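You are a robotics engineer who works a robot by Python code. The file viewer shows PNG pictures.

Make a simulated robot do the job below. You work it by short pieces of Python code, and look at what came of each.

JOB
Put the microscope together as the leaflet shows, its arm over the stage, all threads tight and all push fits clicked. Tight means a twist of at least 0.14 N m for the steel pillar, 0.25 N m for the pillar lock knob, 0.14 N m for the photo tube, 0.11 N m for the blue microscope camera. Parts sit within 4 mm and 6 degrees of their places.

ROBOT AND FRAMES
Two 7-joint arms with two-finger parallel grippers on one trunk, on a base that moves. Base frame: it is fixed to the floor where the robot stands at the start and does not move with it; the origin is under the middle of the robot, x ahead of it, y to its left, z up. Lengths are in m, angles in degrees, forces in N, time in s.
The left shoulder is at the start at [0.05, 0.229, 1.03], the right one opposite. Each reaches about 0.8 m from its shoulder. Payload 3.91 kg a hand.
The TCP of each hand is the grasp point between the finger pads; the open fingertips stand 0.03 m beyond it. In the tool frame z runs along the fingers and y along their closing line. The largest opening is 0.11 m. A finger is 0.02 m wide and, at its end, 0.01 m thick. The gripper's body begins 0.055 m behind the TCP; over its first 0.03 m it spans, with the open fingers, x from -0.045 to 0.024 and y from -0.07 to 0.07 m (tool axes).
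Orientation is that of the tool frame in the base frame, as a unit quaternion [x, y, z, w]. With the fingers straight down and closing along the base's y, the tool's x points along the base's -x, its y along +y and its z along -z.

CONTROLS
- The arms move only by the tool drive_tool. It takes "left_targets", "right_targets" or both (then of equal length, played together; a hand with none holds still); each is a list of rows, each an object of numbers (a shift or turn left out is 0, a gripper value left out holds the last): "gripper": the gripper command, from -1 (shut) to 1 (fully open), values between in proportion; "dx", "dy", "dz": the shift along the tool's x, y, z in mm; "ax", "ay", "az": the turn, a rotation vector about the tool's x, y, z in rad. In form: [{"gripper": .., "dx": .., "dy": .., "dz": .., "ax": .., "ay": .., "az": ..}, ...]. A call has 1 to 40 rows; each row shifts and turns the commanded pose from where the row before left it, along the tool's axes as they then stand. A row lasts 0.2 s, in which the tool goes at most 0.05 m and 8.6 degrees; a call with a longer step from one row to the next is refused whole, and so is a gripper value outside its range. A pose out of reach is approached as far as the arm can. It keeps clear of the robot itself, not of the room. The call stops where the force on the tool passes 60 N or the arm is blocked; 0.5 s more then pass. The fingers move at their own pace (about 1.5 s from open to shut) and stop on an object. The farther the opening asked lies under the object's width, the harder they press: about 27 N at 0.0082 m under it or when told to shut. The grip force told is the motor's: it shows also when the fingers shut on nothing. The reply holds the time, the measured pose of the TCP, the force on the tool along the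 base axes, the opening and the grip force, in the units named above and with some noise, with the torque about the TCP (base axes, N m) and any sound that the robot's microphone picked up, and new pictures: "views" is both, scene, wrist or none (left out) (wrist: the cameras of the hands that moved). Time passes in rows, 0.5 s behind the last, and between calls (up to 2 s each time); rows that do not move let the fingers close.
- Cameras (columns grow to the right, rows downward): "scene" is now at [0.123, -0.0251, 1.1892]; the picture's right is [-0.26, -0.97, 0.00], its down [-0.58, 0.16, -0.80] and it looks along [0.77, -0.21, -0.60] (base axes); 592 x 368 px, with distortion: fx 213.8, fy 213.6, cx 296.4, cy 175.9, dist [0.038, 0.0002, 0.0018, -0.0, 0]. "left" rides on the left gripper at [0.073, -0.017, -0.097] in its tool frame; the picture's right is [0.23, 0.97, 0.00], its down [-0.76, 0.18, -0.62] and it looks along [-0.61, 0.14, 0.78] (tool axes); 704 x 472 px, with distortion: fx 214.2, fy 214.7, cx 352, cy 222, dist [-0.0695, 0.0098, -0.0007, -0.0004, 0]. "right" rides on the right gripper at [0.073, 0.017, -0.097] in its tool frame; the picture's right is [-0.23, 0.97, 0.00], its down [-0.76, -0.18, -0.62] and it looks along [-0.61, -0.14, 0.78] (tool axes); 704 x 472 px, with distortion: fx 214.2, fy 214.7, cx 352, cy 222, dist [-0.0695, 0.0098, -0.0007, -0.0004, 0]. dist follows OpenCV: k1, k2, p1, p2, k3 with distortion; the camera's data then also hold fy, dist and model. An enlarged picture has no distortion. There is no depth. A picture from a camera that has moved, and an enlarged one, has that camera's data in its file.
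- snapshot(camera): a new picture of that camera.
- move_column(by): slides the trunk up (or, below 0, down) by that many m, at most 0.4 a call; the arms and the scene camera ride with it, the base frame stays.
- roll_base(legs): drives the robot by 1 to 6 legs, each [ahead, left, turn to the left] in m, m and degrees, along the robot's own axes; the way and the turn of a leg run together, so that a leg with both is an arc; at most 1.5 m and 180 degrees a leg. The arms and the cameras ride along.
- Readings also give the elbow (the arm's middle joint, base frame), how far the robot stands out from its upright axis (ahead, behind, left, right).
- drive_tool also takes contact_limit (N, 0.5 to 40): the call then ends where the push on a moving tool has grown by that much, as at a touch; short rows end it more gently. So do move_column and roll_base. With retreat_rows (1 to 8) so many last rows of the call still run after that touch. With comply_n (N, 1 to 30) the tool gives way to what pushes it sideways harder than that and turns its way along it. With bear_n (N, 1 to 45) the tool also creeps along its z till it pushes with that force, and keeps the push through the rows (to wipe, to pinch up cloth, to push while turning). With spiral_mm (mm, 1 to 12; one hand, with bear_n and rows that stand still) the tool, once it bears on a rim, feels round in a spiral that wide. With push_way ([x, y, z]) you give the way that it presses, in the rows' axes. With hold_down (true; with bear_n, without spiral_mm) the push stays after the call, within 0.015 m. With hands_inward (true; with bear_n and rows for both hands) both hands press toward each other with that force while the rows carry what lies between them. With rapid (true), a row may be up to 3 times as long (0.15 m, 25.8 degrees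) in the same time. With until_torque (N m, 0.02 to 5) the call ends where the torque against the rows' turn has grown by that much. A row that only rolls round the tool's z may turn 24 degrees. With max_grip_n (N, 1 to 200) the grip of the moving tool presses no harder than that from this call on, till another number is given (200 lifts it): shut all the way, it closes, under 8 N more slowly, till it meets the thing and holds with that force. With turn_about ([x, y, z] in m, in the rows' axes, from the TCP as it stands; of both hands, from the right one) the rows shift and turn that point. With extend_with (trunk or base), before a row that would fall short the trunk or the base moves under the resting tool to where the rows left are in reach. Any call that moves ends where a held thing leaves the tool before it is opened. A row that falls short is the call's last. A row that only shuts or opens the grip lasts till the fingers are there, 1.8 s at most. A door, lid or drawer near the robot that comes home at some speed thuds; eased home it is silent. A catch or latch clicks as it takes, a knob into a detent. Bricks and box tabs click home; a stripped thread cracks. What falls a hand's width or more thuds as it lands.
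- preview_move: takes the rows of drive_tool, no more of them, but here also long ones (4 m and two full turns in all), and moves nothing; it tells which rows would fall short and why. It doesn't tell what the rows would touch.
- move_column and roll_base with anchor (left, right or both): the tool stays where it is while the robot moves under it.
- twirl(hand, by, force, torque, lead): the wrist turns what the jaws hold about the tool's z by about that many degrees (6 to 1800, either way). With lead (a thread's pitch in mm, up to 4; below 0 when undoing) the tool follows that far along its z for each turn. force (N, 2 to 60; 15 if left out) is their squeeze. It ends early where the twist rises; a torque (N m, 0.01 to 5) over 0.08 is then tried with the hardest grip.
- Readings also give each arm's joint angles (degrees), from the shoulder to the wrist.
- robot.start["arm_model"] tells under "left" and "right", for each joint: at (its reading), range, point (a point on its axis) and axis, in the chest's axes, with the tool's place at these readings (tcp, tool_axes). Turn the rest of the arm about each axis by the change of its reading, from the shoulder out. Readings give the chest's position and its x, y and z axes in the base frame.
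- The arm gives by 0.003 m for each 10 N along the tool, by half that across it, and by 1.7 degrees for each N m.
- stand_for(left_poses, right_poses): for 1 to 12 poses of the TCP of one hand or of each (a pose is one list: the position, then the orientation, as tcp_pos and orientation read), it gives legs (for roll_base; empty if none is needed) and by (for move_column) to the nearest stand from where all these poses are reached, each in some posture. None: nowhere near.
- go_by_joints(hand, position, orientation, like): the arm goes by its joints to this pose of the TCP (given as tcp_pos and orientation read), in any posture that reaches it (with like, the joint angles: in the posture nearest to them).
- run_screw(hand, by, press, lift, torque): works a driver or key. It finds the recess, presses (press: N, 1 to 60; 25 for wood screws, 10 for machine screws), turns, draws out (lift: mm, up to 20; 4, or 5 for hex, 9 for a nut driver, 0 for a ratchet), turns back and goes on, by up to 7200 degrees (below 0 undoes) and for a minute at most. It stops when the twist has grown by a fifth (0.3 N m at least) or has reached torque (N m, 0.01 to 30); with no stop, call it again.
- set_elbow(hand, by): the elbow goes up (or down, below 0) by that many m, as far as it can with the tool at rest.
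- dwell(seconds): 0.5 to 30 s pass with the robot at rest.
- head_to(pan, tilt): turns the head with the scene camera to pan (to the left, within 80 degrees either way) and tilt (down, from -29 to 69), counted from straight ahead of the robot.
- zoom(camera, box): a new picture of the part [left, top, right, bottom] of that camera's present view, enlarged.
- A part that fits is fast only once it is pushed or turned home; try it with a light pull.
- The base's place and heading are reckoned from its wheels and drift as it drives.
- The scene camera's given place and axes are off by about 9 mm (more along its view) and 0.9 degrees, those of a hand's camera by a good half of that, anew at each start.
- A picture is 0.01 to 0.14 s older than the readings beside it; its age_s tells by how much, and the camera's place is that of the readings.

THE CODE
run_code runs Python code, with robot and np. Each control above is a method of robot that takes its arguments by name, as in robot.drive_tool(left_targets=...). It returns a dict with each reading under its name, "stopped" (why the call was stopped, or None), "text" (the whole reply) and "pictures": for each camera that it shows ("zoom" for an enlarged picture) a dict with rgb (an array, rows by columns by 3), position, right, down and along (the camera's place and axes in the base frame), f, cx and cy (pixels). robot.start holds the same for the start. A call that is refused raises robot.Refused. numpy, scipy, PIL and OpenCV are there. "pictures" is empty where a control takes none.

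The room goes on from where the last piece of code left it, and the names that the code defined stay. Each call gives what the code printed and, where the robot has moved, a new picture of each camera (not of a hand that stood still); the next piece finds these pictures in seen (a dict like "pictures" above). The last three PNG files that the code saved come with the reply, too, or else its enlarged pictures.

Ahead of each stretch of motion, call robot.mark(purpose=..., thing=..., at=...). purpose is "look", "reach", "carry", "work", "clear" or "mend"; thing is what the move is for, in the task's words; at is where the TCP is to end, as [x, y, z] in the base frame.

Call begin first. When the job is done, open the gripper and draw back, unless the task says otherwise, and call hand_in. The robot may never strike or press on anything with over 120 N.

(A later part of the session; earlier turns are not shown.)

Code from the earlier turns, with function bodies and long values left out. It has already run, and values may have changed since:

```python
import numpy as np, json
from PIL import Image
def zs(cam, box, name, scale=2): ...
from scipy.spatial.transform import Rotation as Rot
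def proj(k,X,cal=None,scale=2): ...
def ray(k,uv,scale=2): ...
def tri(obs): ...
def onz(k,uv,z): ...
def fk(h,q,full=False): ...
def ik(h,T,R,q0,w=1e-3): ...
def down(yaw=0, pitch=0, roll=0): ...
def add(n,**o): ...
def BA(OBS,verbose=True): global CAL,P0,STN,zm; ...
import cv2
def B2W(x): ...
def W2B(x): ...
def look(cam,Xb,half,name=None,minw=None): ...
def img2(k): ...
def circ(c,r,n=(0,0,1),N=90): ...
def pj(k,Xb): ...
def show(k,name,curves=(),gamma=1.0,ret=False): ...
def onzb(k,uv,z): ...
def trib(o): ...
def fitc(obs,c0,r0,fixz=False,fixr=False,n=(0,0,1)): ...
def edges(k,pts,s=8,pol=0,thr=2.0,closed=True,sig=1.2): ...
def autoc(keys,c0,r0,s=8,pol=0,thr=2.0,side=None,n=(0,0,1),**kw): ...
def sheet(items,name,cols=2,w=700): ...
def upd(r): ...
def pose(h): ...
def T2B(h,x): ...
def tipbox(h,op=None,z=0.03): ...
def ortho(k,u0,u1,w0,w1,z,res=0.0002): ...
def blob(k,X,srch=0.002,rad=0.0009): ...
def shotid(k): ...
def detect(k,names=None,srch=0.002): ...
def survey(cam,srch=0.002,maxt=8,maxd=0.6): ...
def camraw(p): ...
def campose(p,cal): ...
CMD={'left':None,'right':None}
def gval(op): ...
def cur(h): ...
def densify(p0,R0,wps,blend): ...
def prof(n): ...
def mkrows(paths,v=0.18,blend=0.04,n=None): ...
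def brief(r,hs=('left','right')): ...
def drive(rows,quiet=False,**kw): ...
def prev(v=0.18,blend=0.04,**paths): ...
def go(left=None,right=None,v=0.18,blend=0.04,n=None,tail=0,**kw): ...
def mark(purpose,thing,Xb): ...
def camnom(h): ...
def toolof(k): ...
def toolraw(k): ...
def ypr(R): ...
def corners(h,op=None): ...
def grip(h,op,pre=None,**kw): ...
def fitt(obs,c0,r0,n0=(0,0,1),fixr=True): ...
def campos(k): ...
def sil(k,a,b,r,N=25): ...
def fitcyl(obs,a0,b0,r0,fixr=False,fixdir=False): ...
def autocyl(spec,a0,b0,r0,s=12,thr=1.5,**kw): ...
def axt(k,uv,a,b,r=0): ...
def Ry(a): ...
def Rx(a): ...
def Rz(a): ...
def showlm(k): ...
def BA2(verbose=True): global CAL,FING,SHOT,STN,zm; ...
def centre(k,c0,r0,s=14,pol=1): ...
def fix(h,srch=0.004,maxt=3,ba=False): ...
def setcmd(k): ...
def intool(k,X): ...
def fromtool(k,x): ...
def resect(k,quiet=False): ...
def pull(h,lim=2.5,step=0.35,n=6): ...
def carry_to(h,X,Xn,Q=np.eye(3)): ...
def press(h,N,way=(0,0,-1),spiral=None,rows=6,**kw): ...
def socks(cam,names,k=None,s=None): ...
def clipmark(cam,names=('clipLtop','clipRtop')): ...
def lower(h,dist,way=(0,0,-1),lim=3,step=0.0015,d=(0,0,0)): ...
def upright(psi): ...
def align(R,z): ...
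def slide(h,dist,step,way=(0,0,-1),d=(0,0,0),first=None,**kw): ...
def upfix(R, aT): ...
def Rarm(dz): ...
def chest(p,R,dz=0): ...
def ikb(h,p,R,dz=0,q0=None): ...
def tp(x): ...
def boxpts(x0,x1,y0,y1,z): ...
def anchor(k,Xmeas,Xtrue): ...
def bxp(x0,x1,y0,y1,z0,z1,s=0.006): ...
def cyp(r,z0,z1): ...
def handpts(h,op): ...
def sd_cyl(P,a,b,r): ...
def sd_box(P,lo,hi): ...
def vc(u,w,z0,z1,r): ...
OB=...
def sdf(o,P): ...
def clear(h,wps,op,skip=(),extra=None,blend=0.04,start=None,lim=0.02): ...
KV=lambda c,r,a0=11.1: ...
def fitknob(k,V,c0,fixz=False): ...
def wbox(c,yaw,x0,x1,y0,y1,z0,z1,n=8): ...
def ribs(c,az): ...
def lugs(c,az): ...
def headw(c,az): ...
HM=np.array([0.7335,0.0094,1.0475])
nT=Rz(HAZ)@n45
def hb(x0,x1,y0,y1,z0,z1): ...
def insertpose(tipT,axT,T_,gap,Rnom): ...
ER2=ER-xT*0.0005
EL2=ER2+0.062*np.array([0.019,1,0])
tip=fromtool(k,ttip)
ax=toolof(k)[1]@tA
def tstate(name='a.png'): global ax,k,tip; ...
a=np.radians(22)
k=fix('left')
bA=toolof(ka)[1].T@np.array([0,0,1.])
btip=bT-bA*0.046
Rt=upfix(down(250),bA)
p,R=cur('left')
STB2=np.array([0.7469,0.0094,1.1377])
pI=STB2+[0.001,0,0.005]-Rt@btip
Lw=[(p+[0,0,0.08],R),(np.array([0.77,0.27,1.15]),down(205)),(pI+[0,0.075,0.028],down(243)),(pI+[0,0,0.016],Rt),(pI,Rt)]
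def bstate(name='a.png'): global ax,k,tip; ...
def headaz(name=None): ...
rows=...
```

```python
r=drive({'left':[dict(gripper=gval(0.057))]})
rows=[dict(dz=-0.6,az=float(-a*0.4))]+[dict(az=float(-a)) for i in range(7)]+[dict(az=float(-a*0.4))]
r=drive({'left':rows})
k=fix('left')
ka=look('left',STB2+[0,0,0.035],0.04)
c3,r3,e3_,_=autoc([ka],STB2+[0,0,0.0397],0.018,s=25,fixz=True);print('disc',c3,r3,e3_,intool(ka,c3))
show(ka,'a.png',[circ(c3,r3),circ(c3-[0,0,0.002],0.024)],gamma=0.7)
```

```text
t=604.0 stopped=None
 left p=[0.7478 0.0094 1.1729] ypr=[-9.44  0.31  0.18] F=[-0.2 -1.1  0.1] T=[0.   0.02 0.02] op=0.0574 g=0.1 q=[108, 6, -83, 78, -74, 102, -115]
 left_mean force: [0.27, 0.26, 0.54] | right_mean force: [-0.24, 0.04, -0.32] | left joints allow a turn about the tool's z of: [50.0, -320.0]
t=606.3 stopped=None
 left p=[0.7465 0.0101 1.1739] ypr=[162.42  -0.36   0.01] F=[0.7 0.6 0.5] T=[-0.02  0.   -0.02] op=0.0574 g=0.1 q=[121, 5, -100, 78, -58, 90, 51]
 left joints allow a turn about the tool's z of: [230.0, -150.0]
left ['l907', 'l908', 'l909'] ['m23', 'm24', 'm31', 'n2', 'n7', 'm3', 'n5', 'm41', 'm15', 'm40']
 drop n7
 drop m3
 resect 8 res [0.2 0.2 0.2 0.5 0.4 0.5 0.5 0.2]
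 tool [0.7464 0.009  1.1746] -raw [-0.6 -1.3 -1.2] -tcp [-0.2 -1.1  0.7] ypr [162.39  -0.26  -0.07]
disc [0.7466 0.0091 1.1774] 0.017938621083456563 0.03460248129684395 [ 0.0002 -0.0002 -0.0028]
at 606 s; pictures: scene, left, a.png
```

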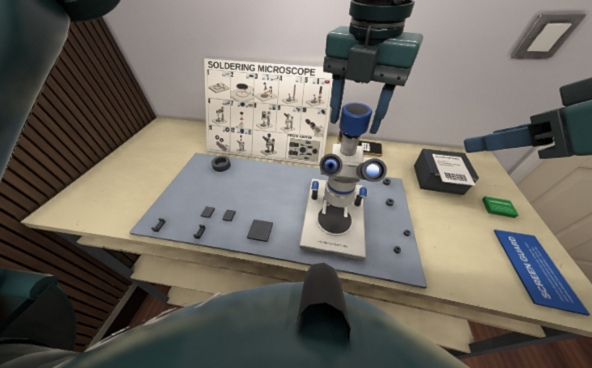

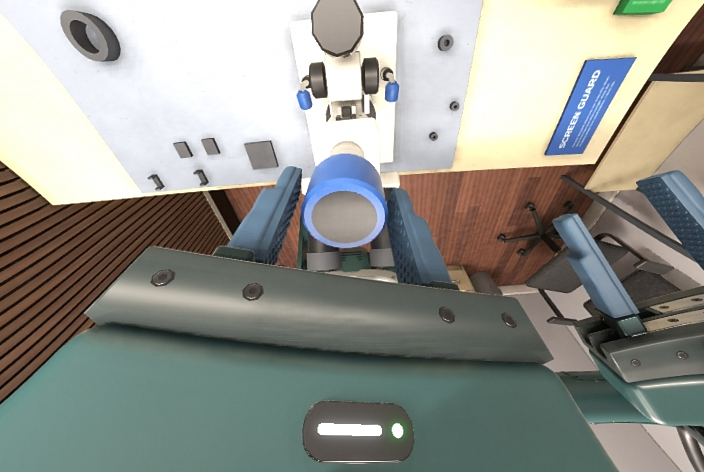

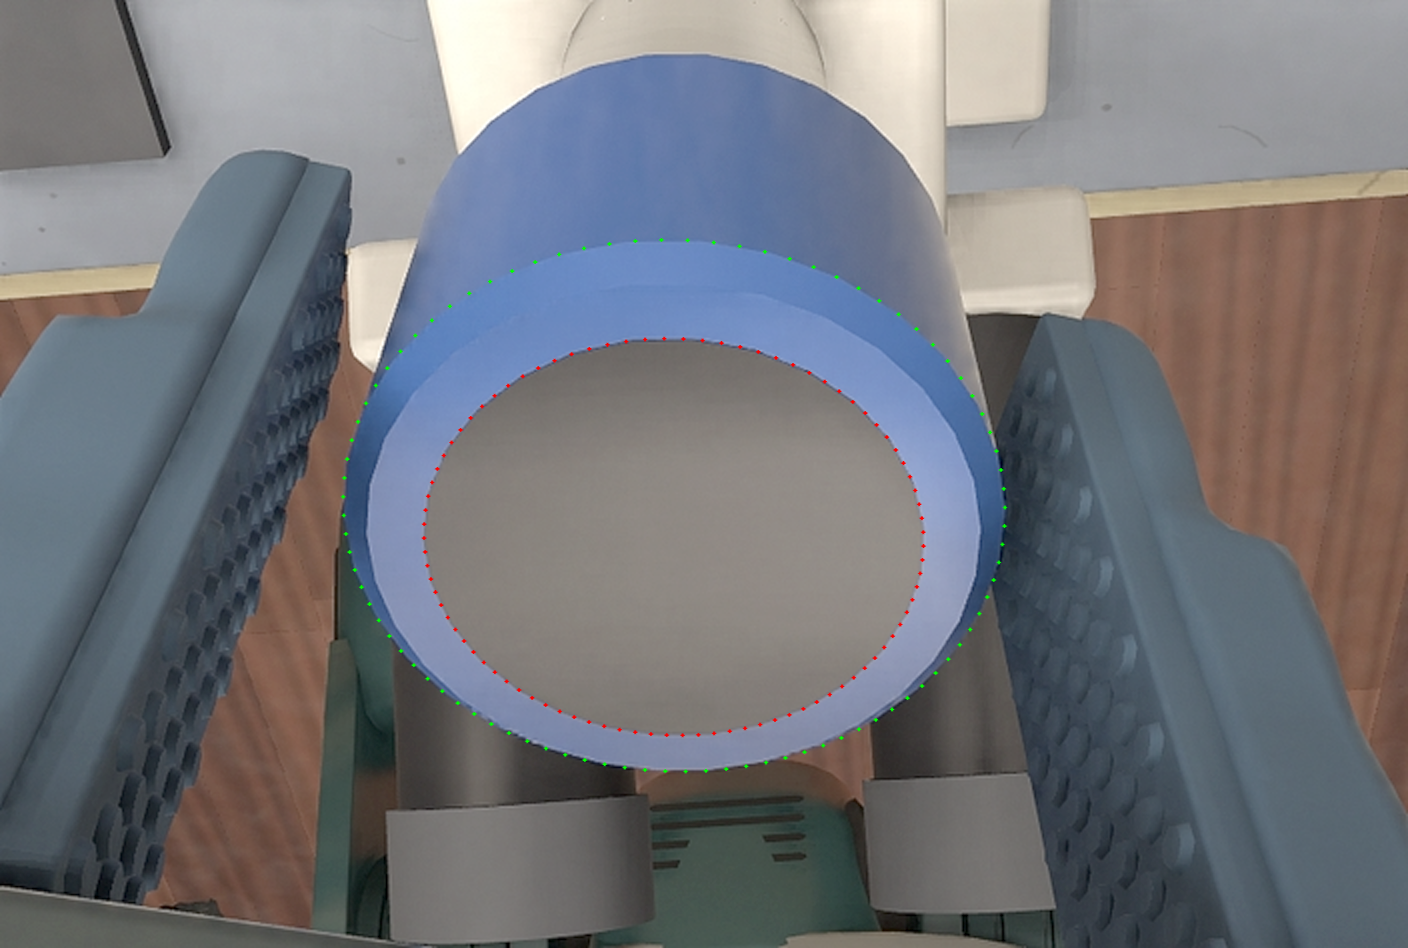

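```python
r=upd(robot.twirl(hand='left',by=1200,force=20,torque=0.17,lead=0.8));CMD['left']=None;brief(r)
k=fix('left')
h2=headaz()
kb=look('right',STB2+[0,0,-0.003],0.03);kc=look('scene',STB2+[0,0,-0.02],0.07)
sheet([show(q,None,[circ(STB2-[0,0,0.008],0.015)],gamma=0.7,ret=True) for q in(kb,kc)],'a.png',w=950)
```

```text
t=663.6 stopped=the twist at the wrist rose to the torque asked for
 left p=[0.7481 0.0107 1.1714] ypr=[110.85  -0.35  -0.47] F=[-0.5 -0.1  0. ] T=[-0.   -0.02 -0.02] op=0.0714 g=0.0 q=[107, 6, -80, 78, -76, 104, 6]
 right p=[ 0.7108 -0.1877  1.1682] ypr=[31.54 44.92 -0.12] F=[0.1 0.2 0.5] T=[-0.01 -0.   -0.04] op=0.048 g=0.0 q=[109, 81, -83, 135, -90, 65, -152]
 left_mean force: [0.04, 0.14, 0.07] | right_mean force: [-0.14, 0.07, 0.03] | fingers rolled: 803.0 | strokes: 7 | stopped: the twist at the wrist rose to the torque asked for
left ['l911', 'l912', 'l913'] ['m28', 'm32', 'n3']
 resect 3 res [0.2 0.6 0.5]
 tool [0.7461 0.0105 1.1722] -raw [-2.   0.4 -0.6] -tcp [-2.  -0.3  0.8] ypr [110.78  -0.61  -0.31]
right ['r914'] ['m1', 'm15', 'n3', 'm40']
 resect 4 res [0.3 0.2 0.6 0.6]
 tool [ 0.7119 -0.1871  1.1694] -raw [1.4 0.8 0.2] -tcp [1.1 0.6 1.2] ypr [31.53 44.94 -0.04]
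cups [ 0.6548 -0.02    1.1335] 0.17240192704796017 [0.6547 0.0447 1.1332] 0.2010381819539979 az 0.10313285622101141
at 664 s; pictures: scene, left, a.png
```

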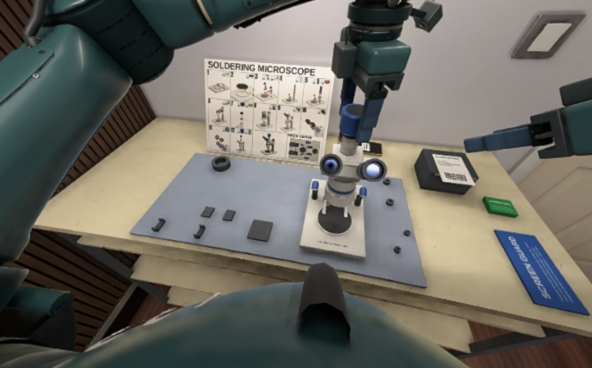

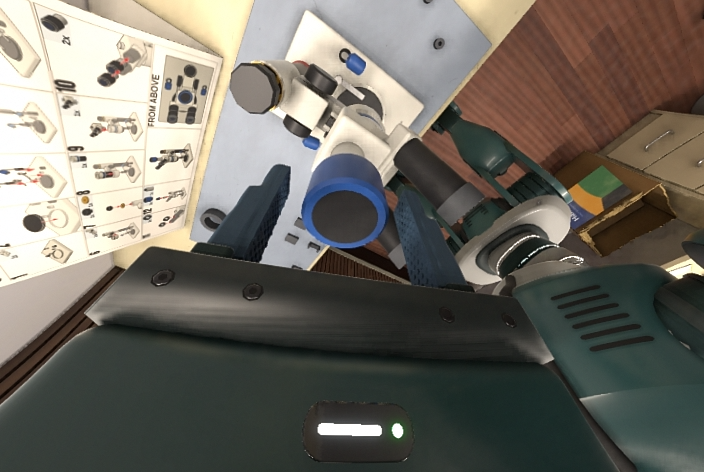

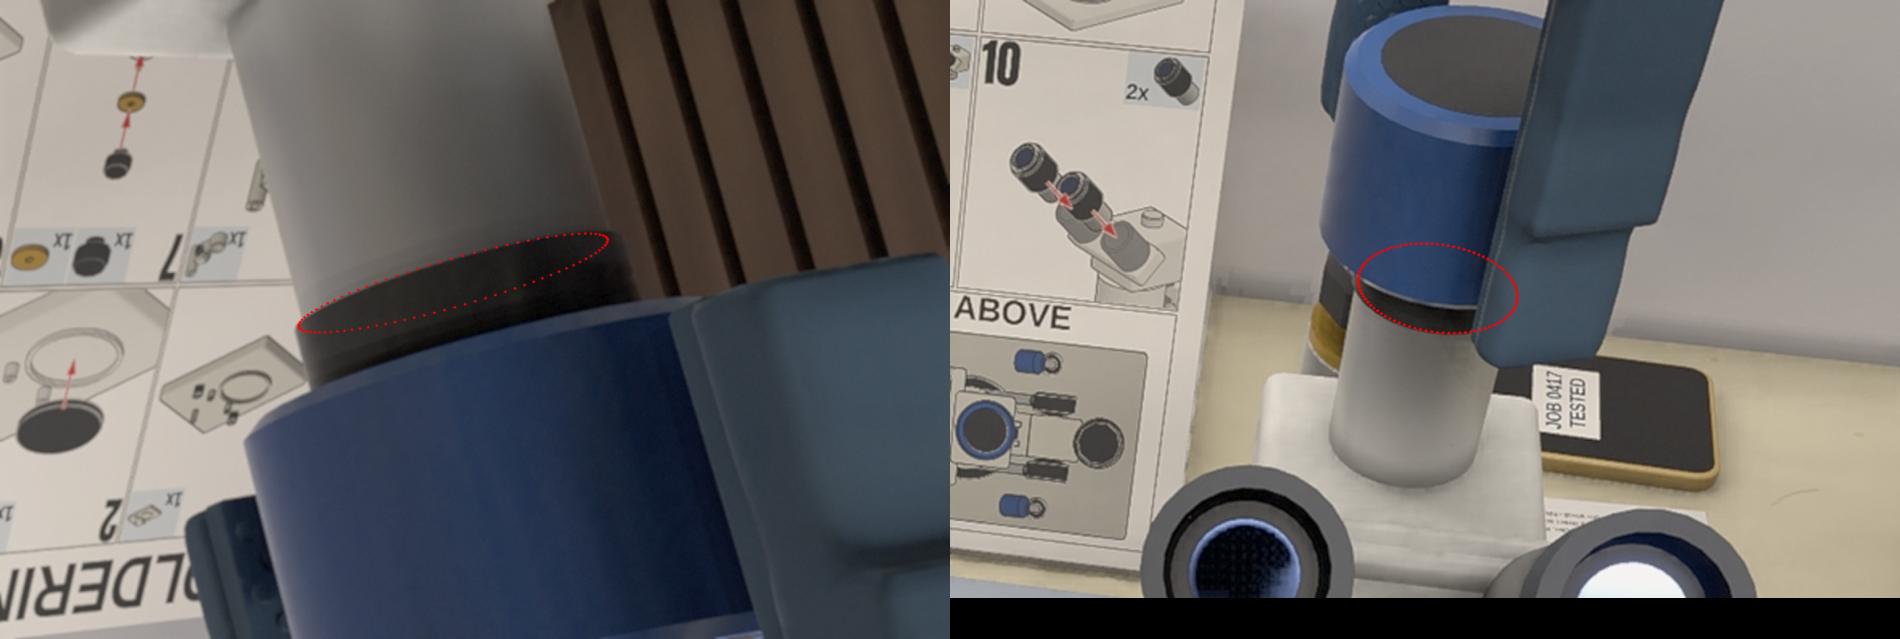

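```python
OB['bcamM']=vc(0.7467,0.0094,1.13,1.176,0.024)
p,R=cur('left')
pe=np.array([0.66,0.27,1.16])
Lw=[(p+[0,0.002,0.052],R),(np.array([0.715,0.14,1.215]),down(120)),(pe,down(135))]
clear('left',Lw,0.0714);prev(left=Lw)
mark('clear','blue microscope camera',pe)
r=go(left=Lw)
k=fix('left')
kss=survey('scene',srch=0.004,maxt=3);resect(kss[0])
ka=look('scene',[0.75,0.01,1.03],0.17,'a.png');kb=look('left',[0.75,0.01,1.0],0.17,'b.png');kc=look('right',[0.76,0.01,0.98],0.16,'c.png')
```

```text
clear: finger-bcamM 11.3@0.09
12 every row is in reach
t=666.4 stopped=None
 left p=[0.6589 0.2724 1.1605] ypr=[135.2   -0.16   0.04] F=[ 0.6 -0.8 -0.2] T=[-0.01 -0.03 -0.01] op=0.0714 g=0.1 q=[119, 58, -91, 119, -65, 102, 19]
 left joints allow a turn about the tool's z of: [190.0, -160.0]
  err left [-1.1  2.4  0.5] [-0.14 -0.08  0.2 ] rows 12
left ['l918', 'l919', 'l920'] ['m24', 'm30', 'm31', 'n2', 'm17', 'm18', 'm22', 'n4', 'n1']
 resect 9 res [0.2 0.1 0.4 0.4 0.3 0.3 0.3 0.2 0.3]
 tool [0.6582 0.271  1.1606] -raw [-1.1  0.3 -0.7] -tcp [-0.7 -1.3  0.1] ypr [135.13  -0.25  -0.02]
scene ['s921', 's922'] ['m23', 'm24', 'm30', 'm31', 'n1', 'n2', 'm28', 'm32']
 resect 8 res [0.2 0.  0.1 0.1 0.1 0.1 0.2 0.2]
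at 666 s; pictures: scene, left, a.png, b.png, c.png
```

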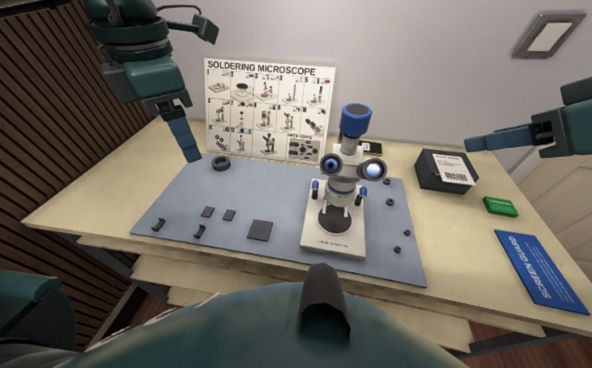

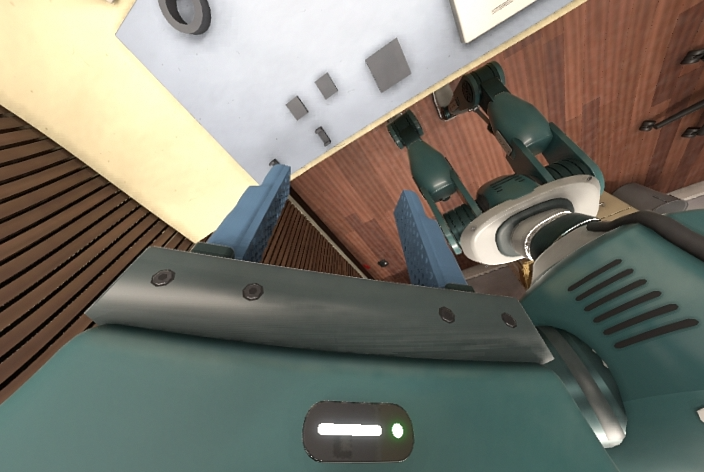

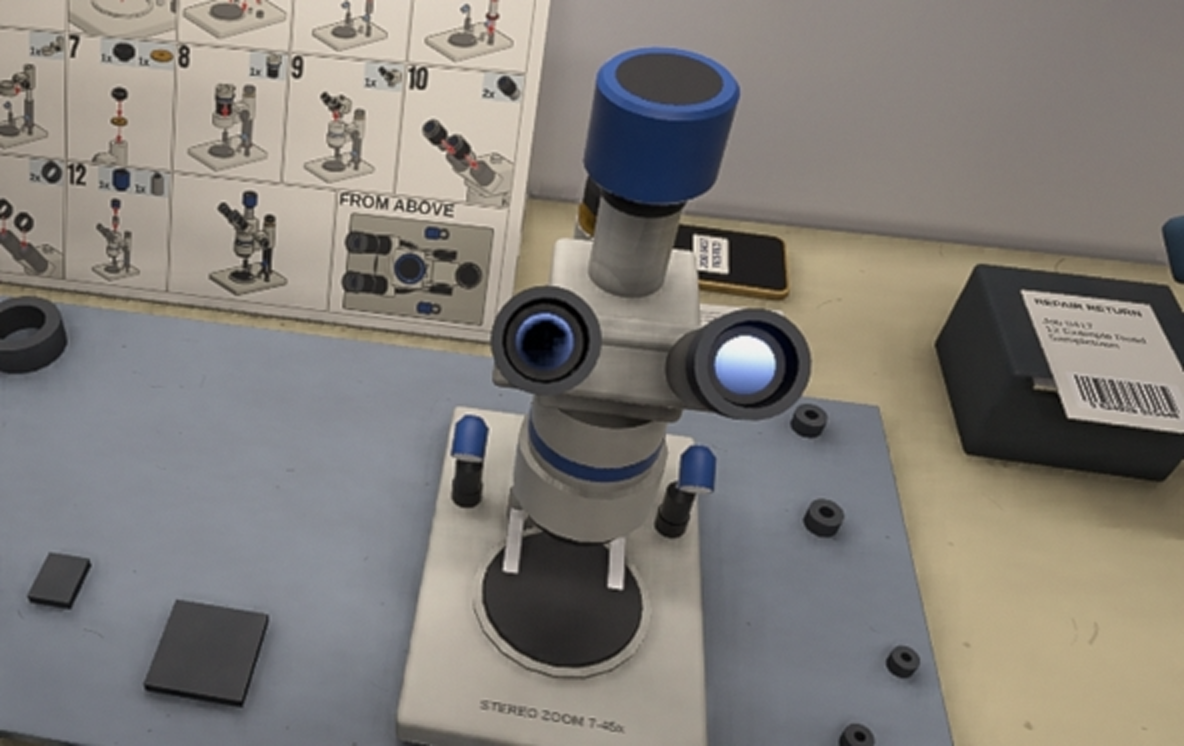

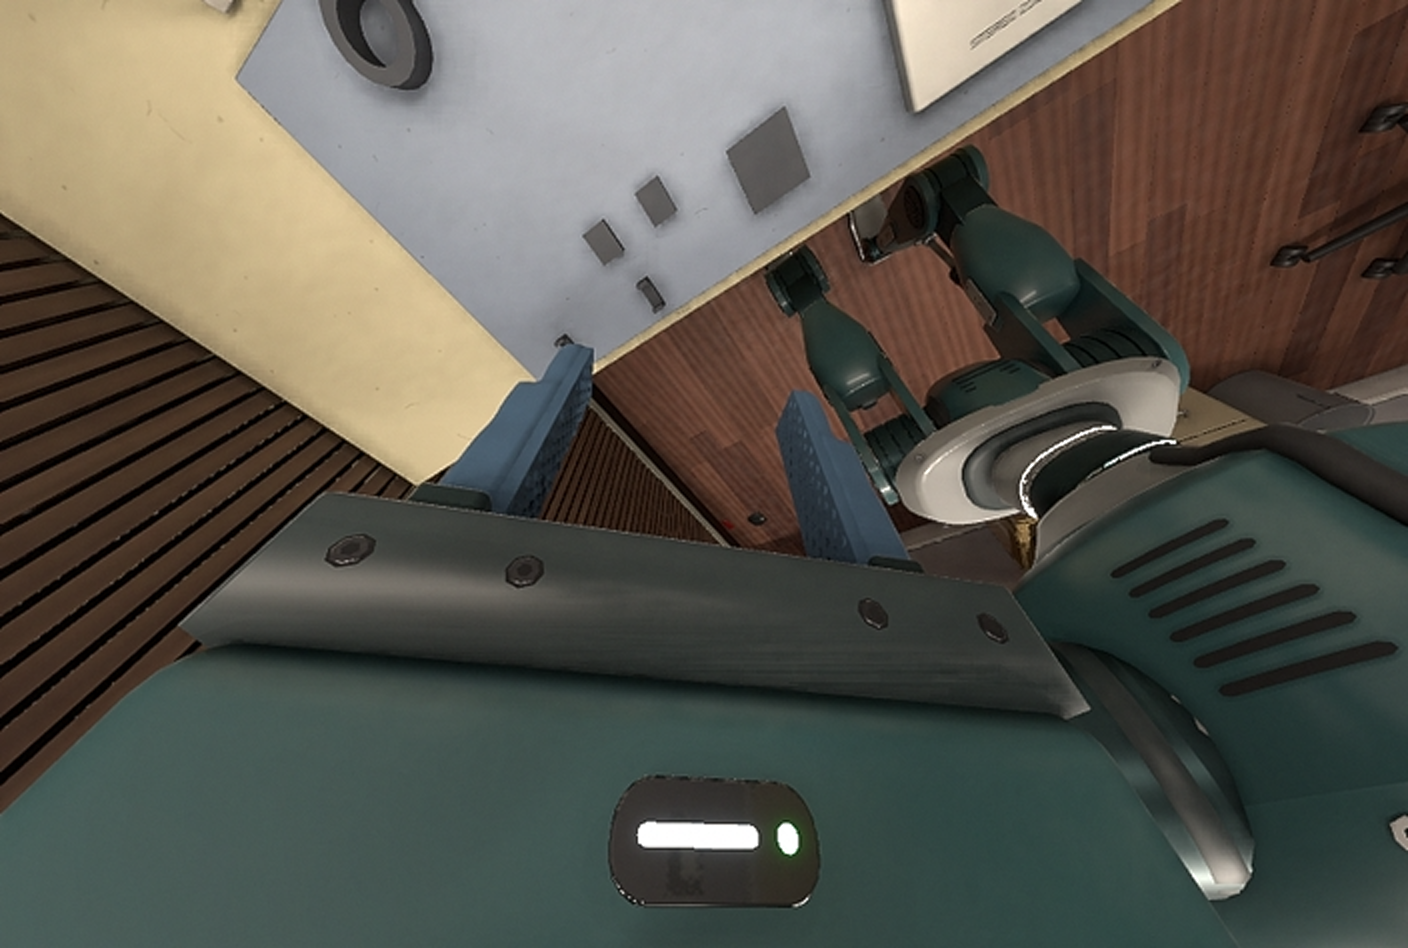

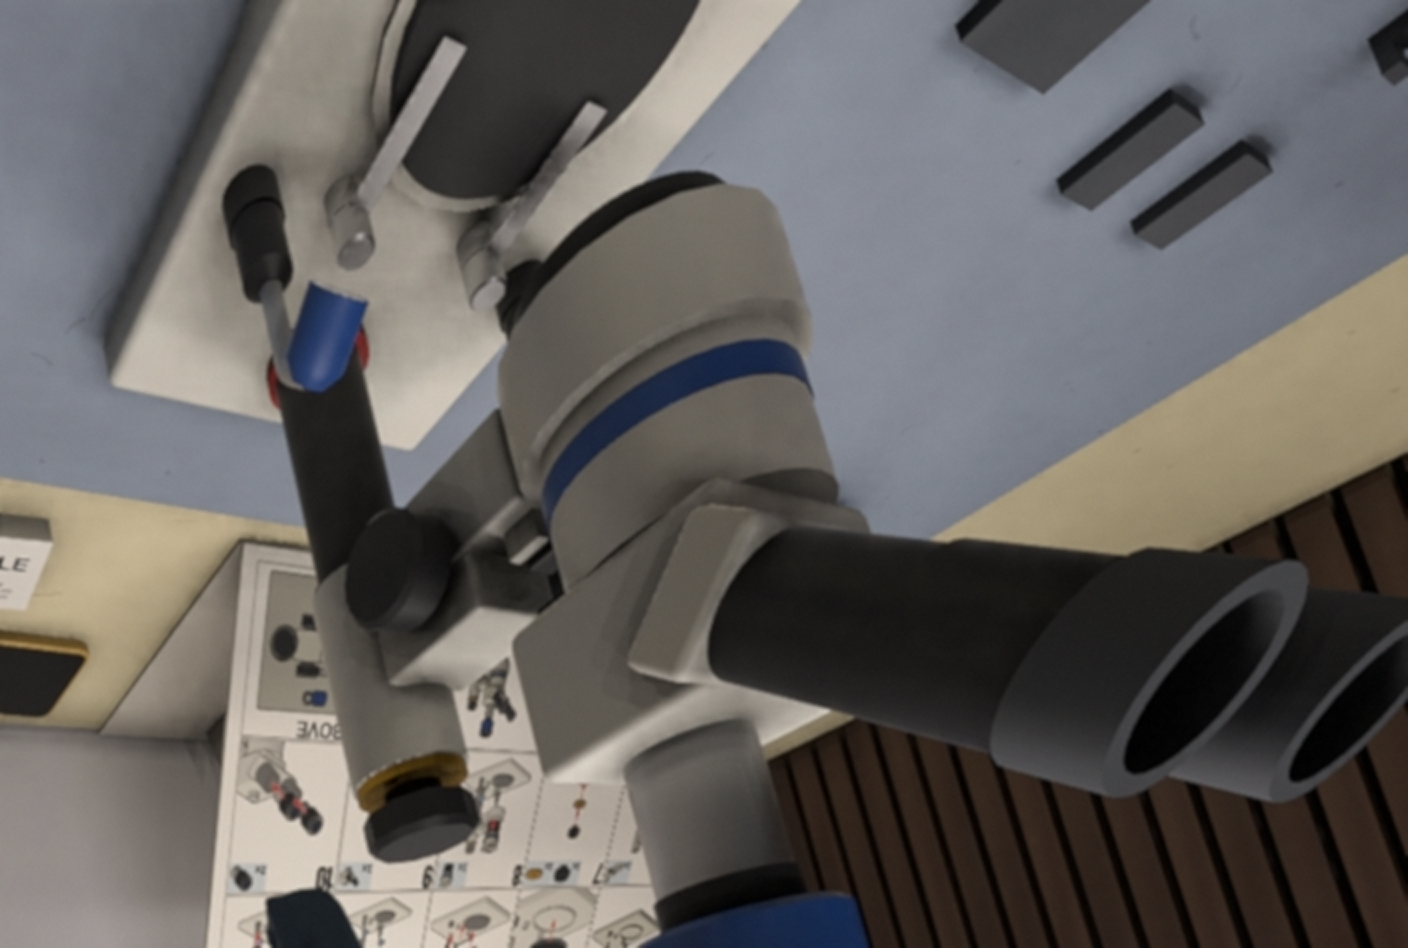

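```python
fix('right');CMD['right']=None
kr=look('right',(ER2+EL2)/2+nT*0.005,0.045);ksn=look('scene',(ER2+EL2)/2+nT*0.005,0.05)
n0=np.array([-0.7071,0,0.7071]);cs=[]
for E in(ER2,EL2):
    c,r_,e_,_=autoc([kr,ksn],E+nT*0.010+[-0.0005,0,0],0.0169,s=22,n=n0,fixr=True);cs.append(c);print(c,e_)
print('spacing',np.linalg.norm(cs[1]-cs[0]),'along diff mm',(cs[1]-cs[0])@n0*1000,'dz',(cs[1]-cs[0])[2]*1000)
k1=look('scene',[0.75,0.01,0.9],0.08);k2=look('right',[0.78,0.01,0.9],0.07);k3=look('right',[0.838,0.008,1.055],0.04);k4=look('right',[0.76,0.008,1.02],0.06)
sheet([show(kr,None,[circ(c,0.0169,n0) for c in cs],gamma=0.7,ret=True),show(ksn,None,[circ(c,0.0169,n0) for c in cs],gamma=0.7,ret=True)]+[show(q,None,gamma=0.7,ret=True) for q in(k1,k2,k3,k4)],'a.png',cols=3,w=660)
Image.fromarray(cv2.resize(robot.zoom(camera='scene',box=[198,52,342,168])['pictures']['zoom']['rgb'],None,fx=2.6,fy=2.6,interpolation=cv2.INTER_CUBIC)).save('b.png')
sheet([robot.start['pictures']['scene']['rgb'],robot.snapshot(camera='scene')['pictures']['scene']['rgb']],'c.png',w=900)
```

```text
right ['r926'] ['m1', 'm15', 'n3', 'm40']
 resect 4 res [0.2 0.3 0.6 0.4]
 tool [ 0.7119 -0.1869  1.1696] -raw [1.3 0.8 0.3] -tcp [1.1 0.7 1.3] ypr [31.53 44.94 -0.04]
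[ 0.6543 -0.022   1.134 ] 0.18533343763302484
[0.6537 0.0398 1.1339] 0.23372758766204338
spacing 0.06178927487948637 along diff mm 0.33375073677435324 dz -0.05775513923977904
at 666 s; pictures: a.png, b.png, c.png
```

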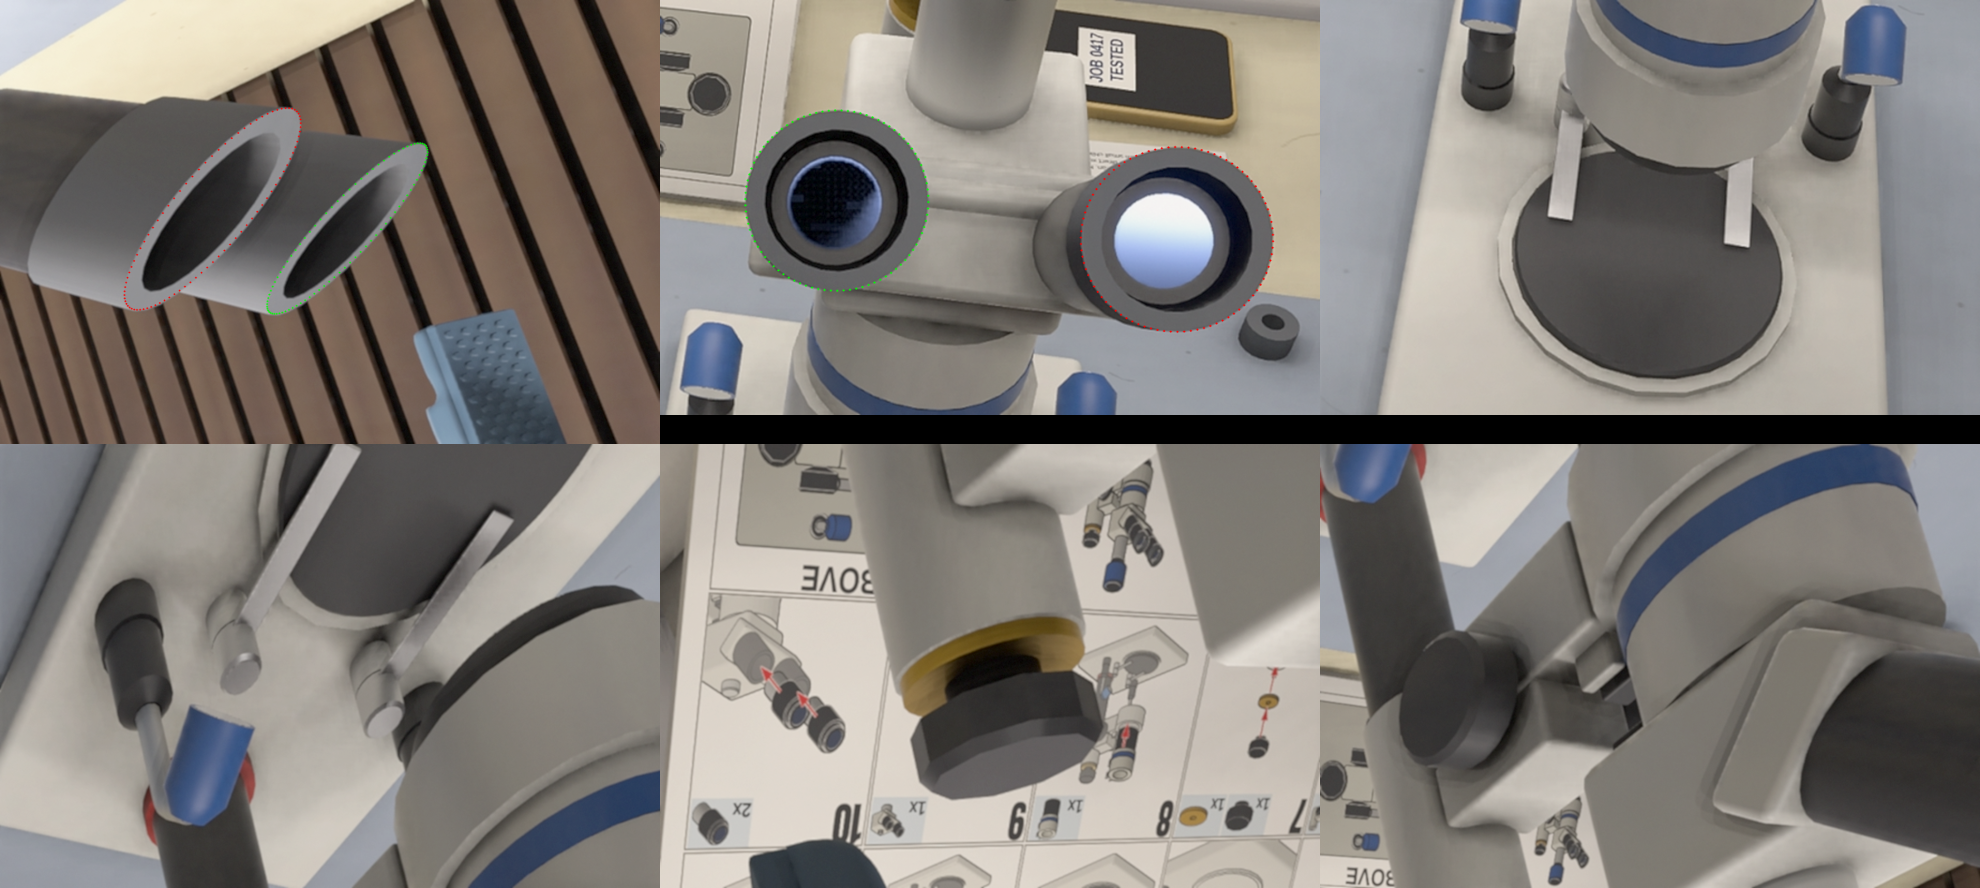

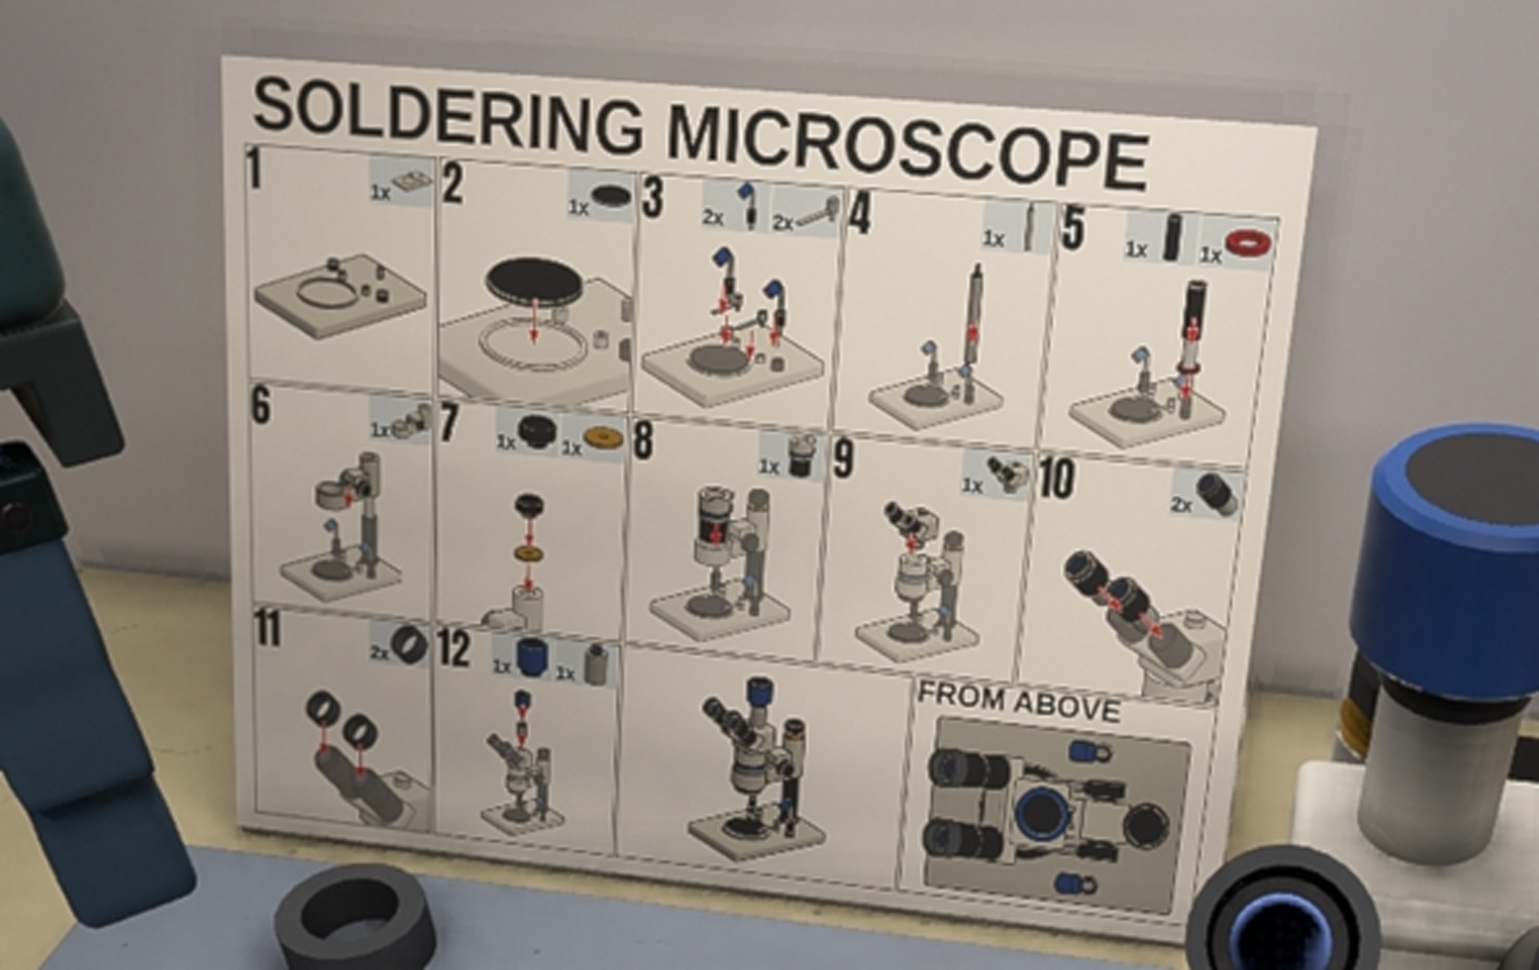

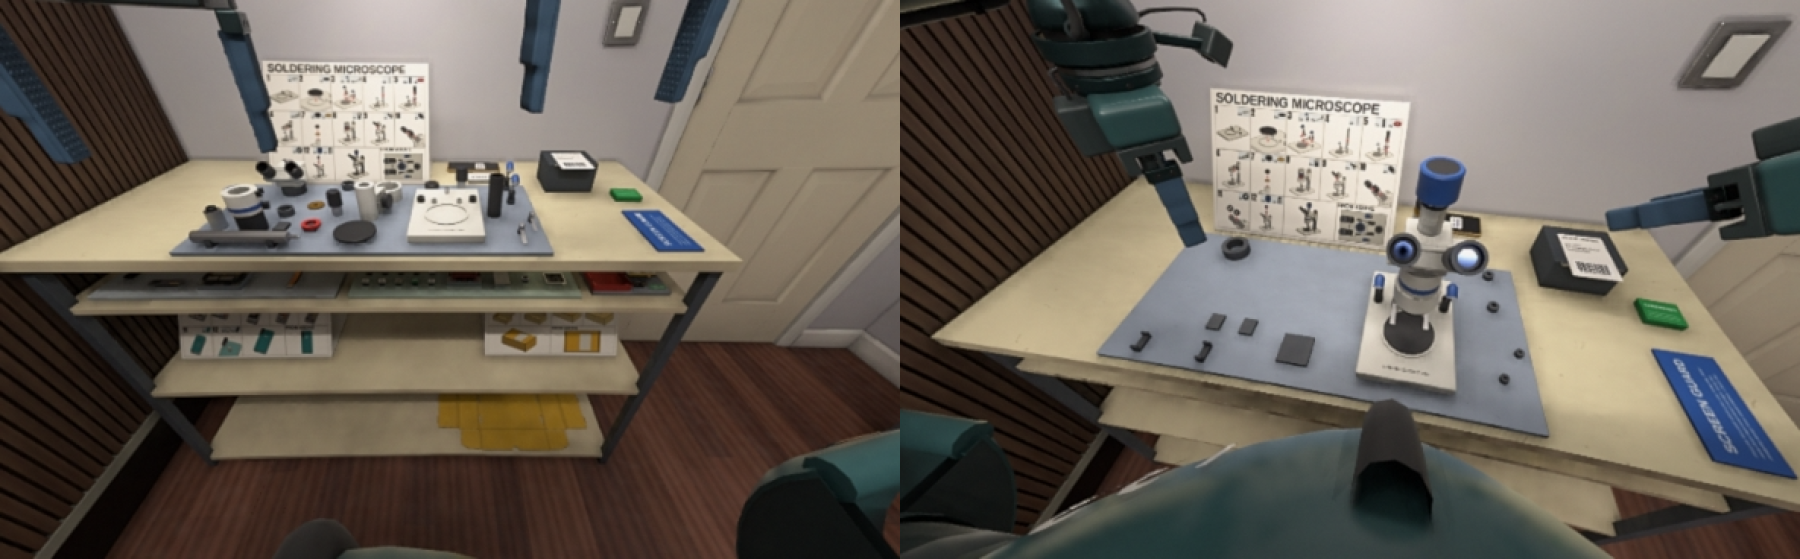

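Request:
hand_in()

```text
Handed in.
```

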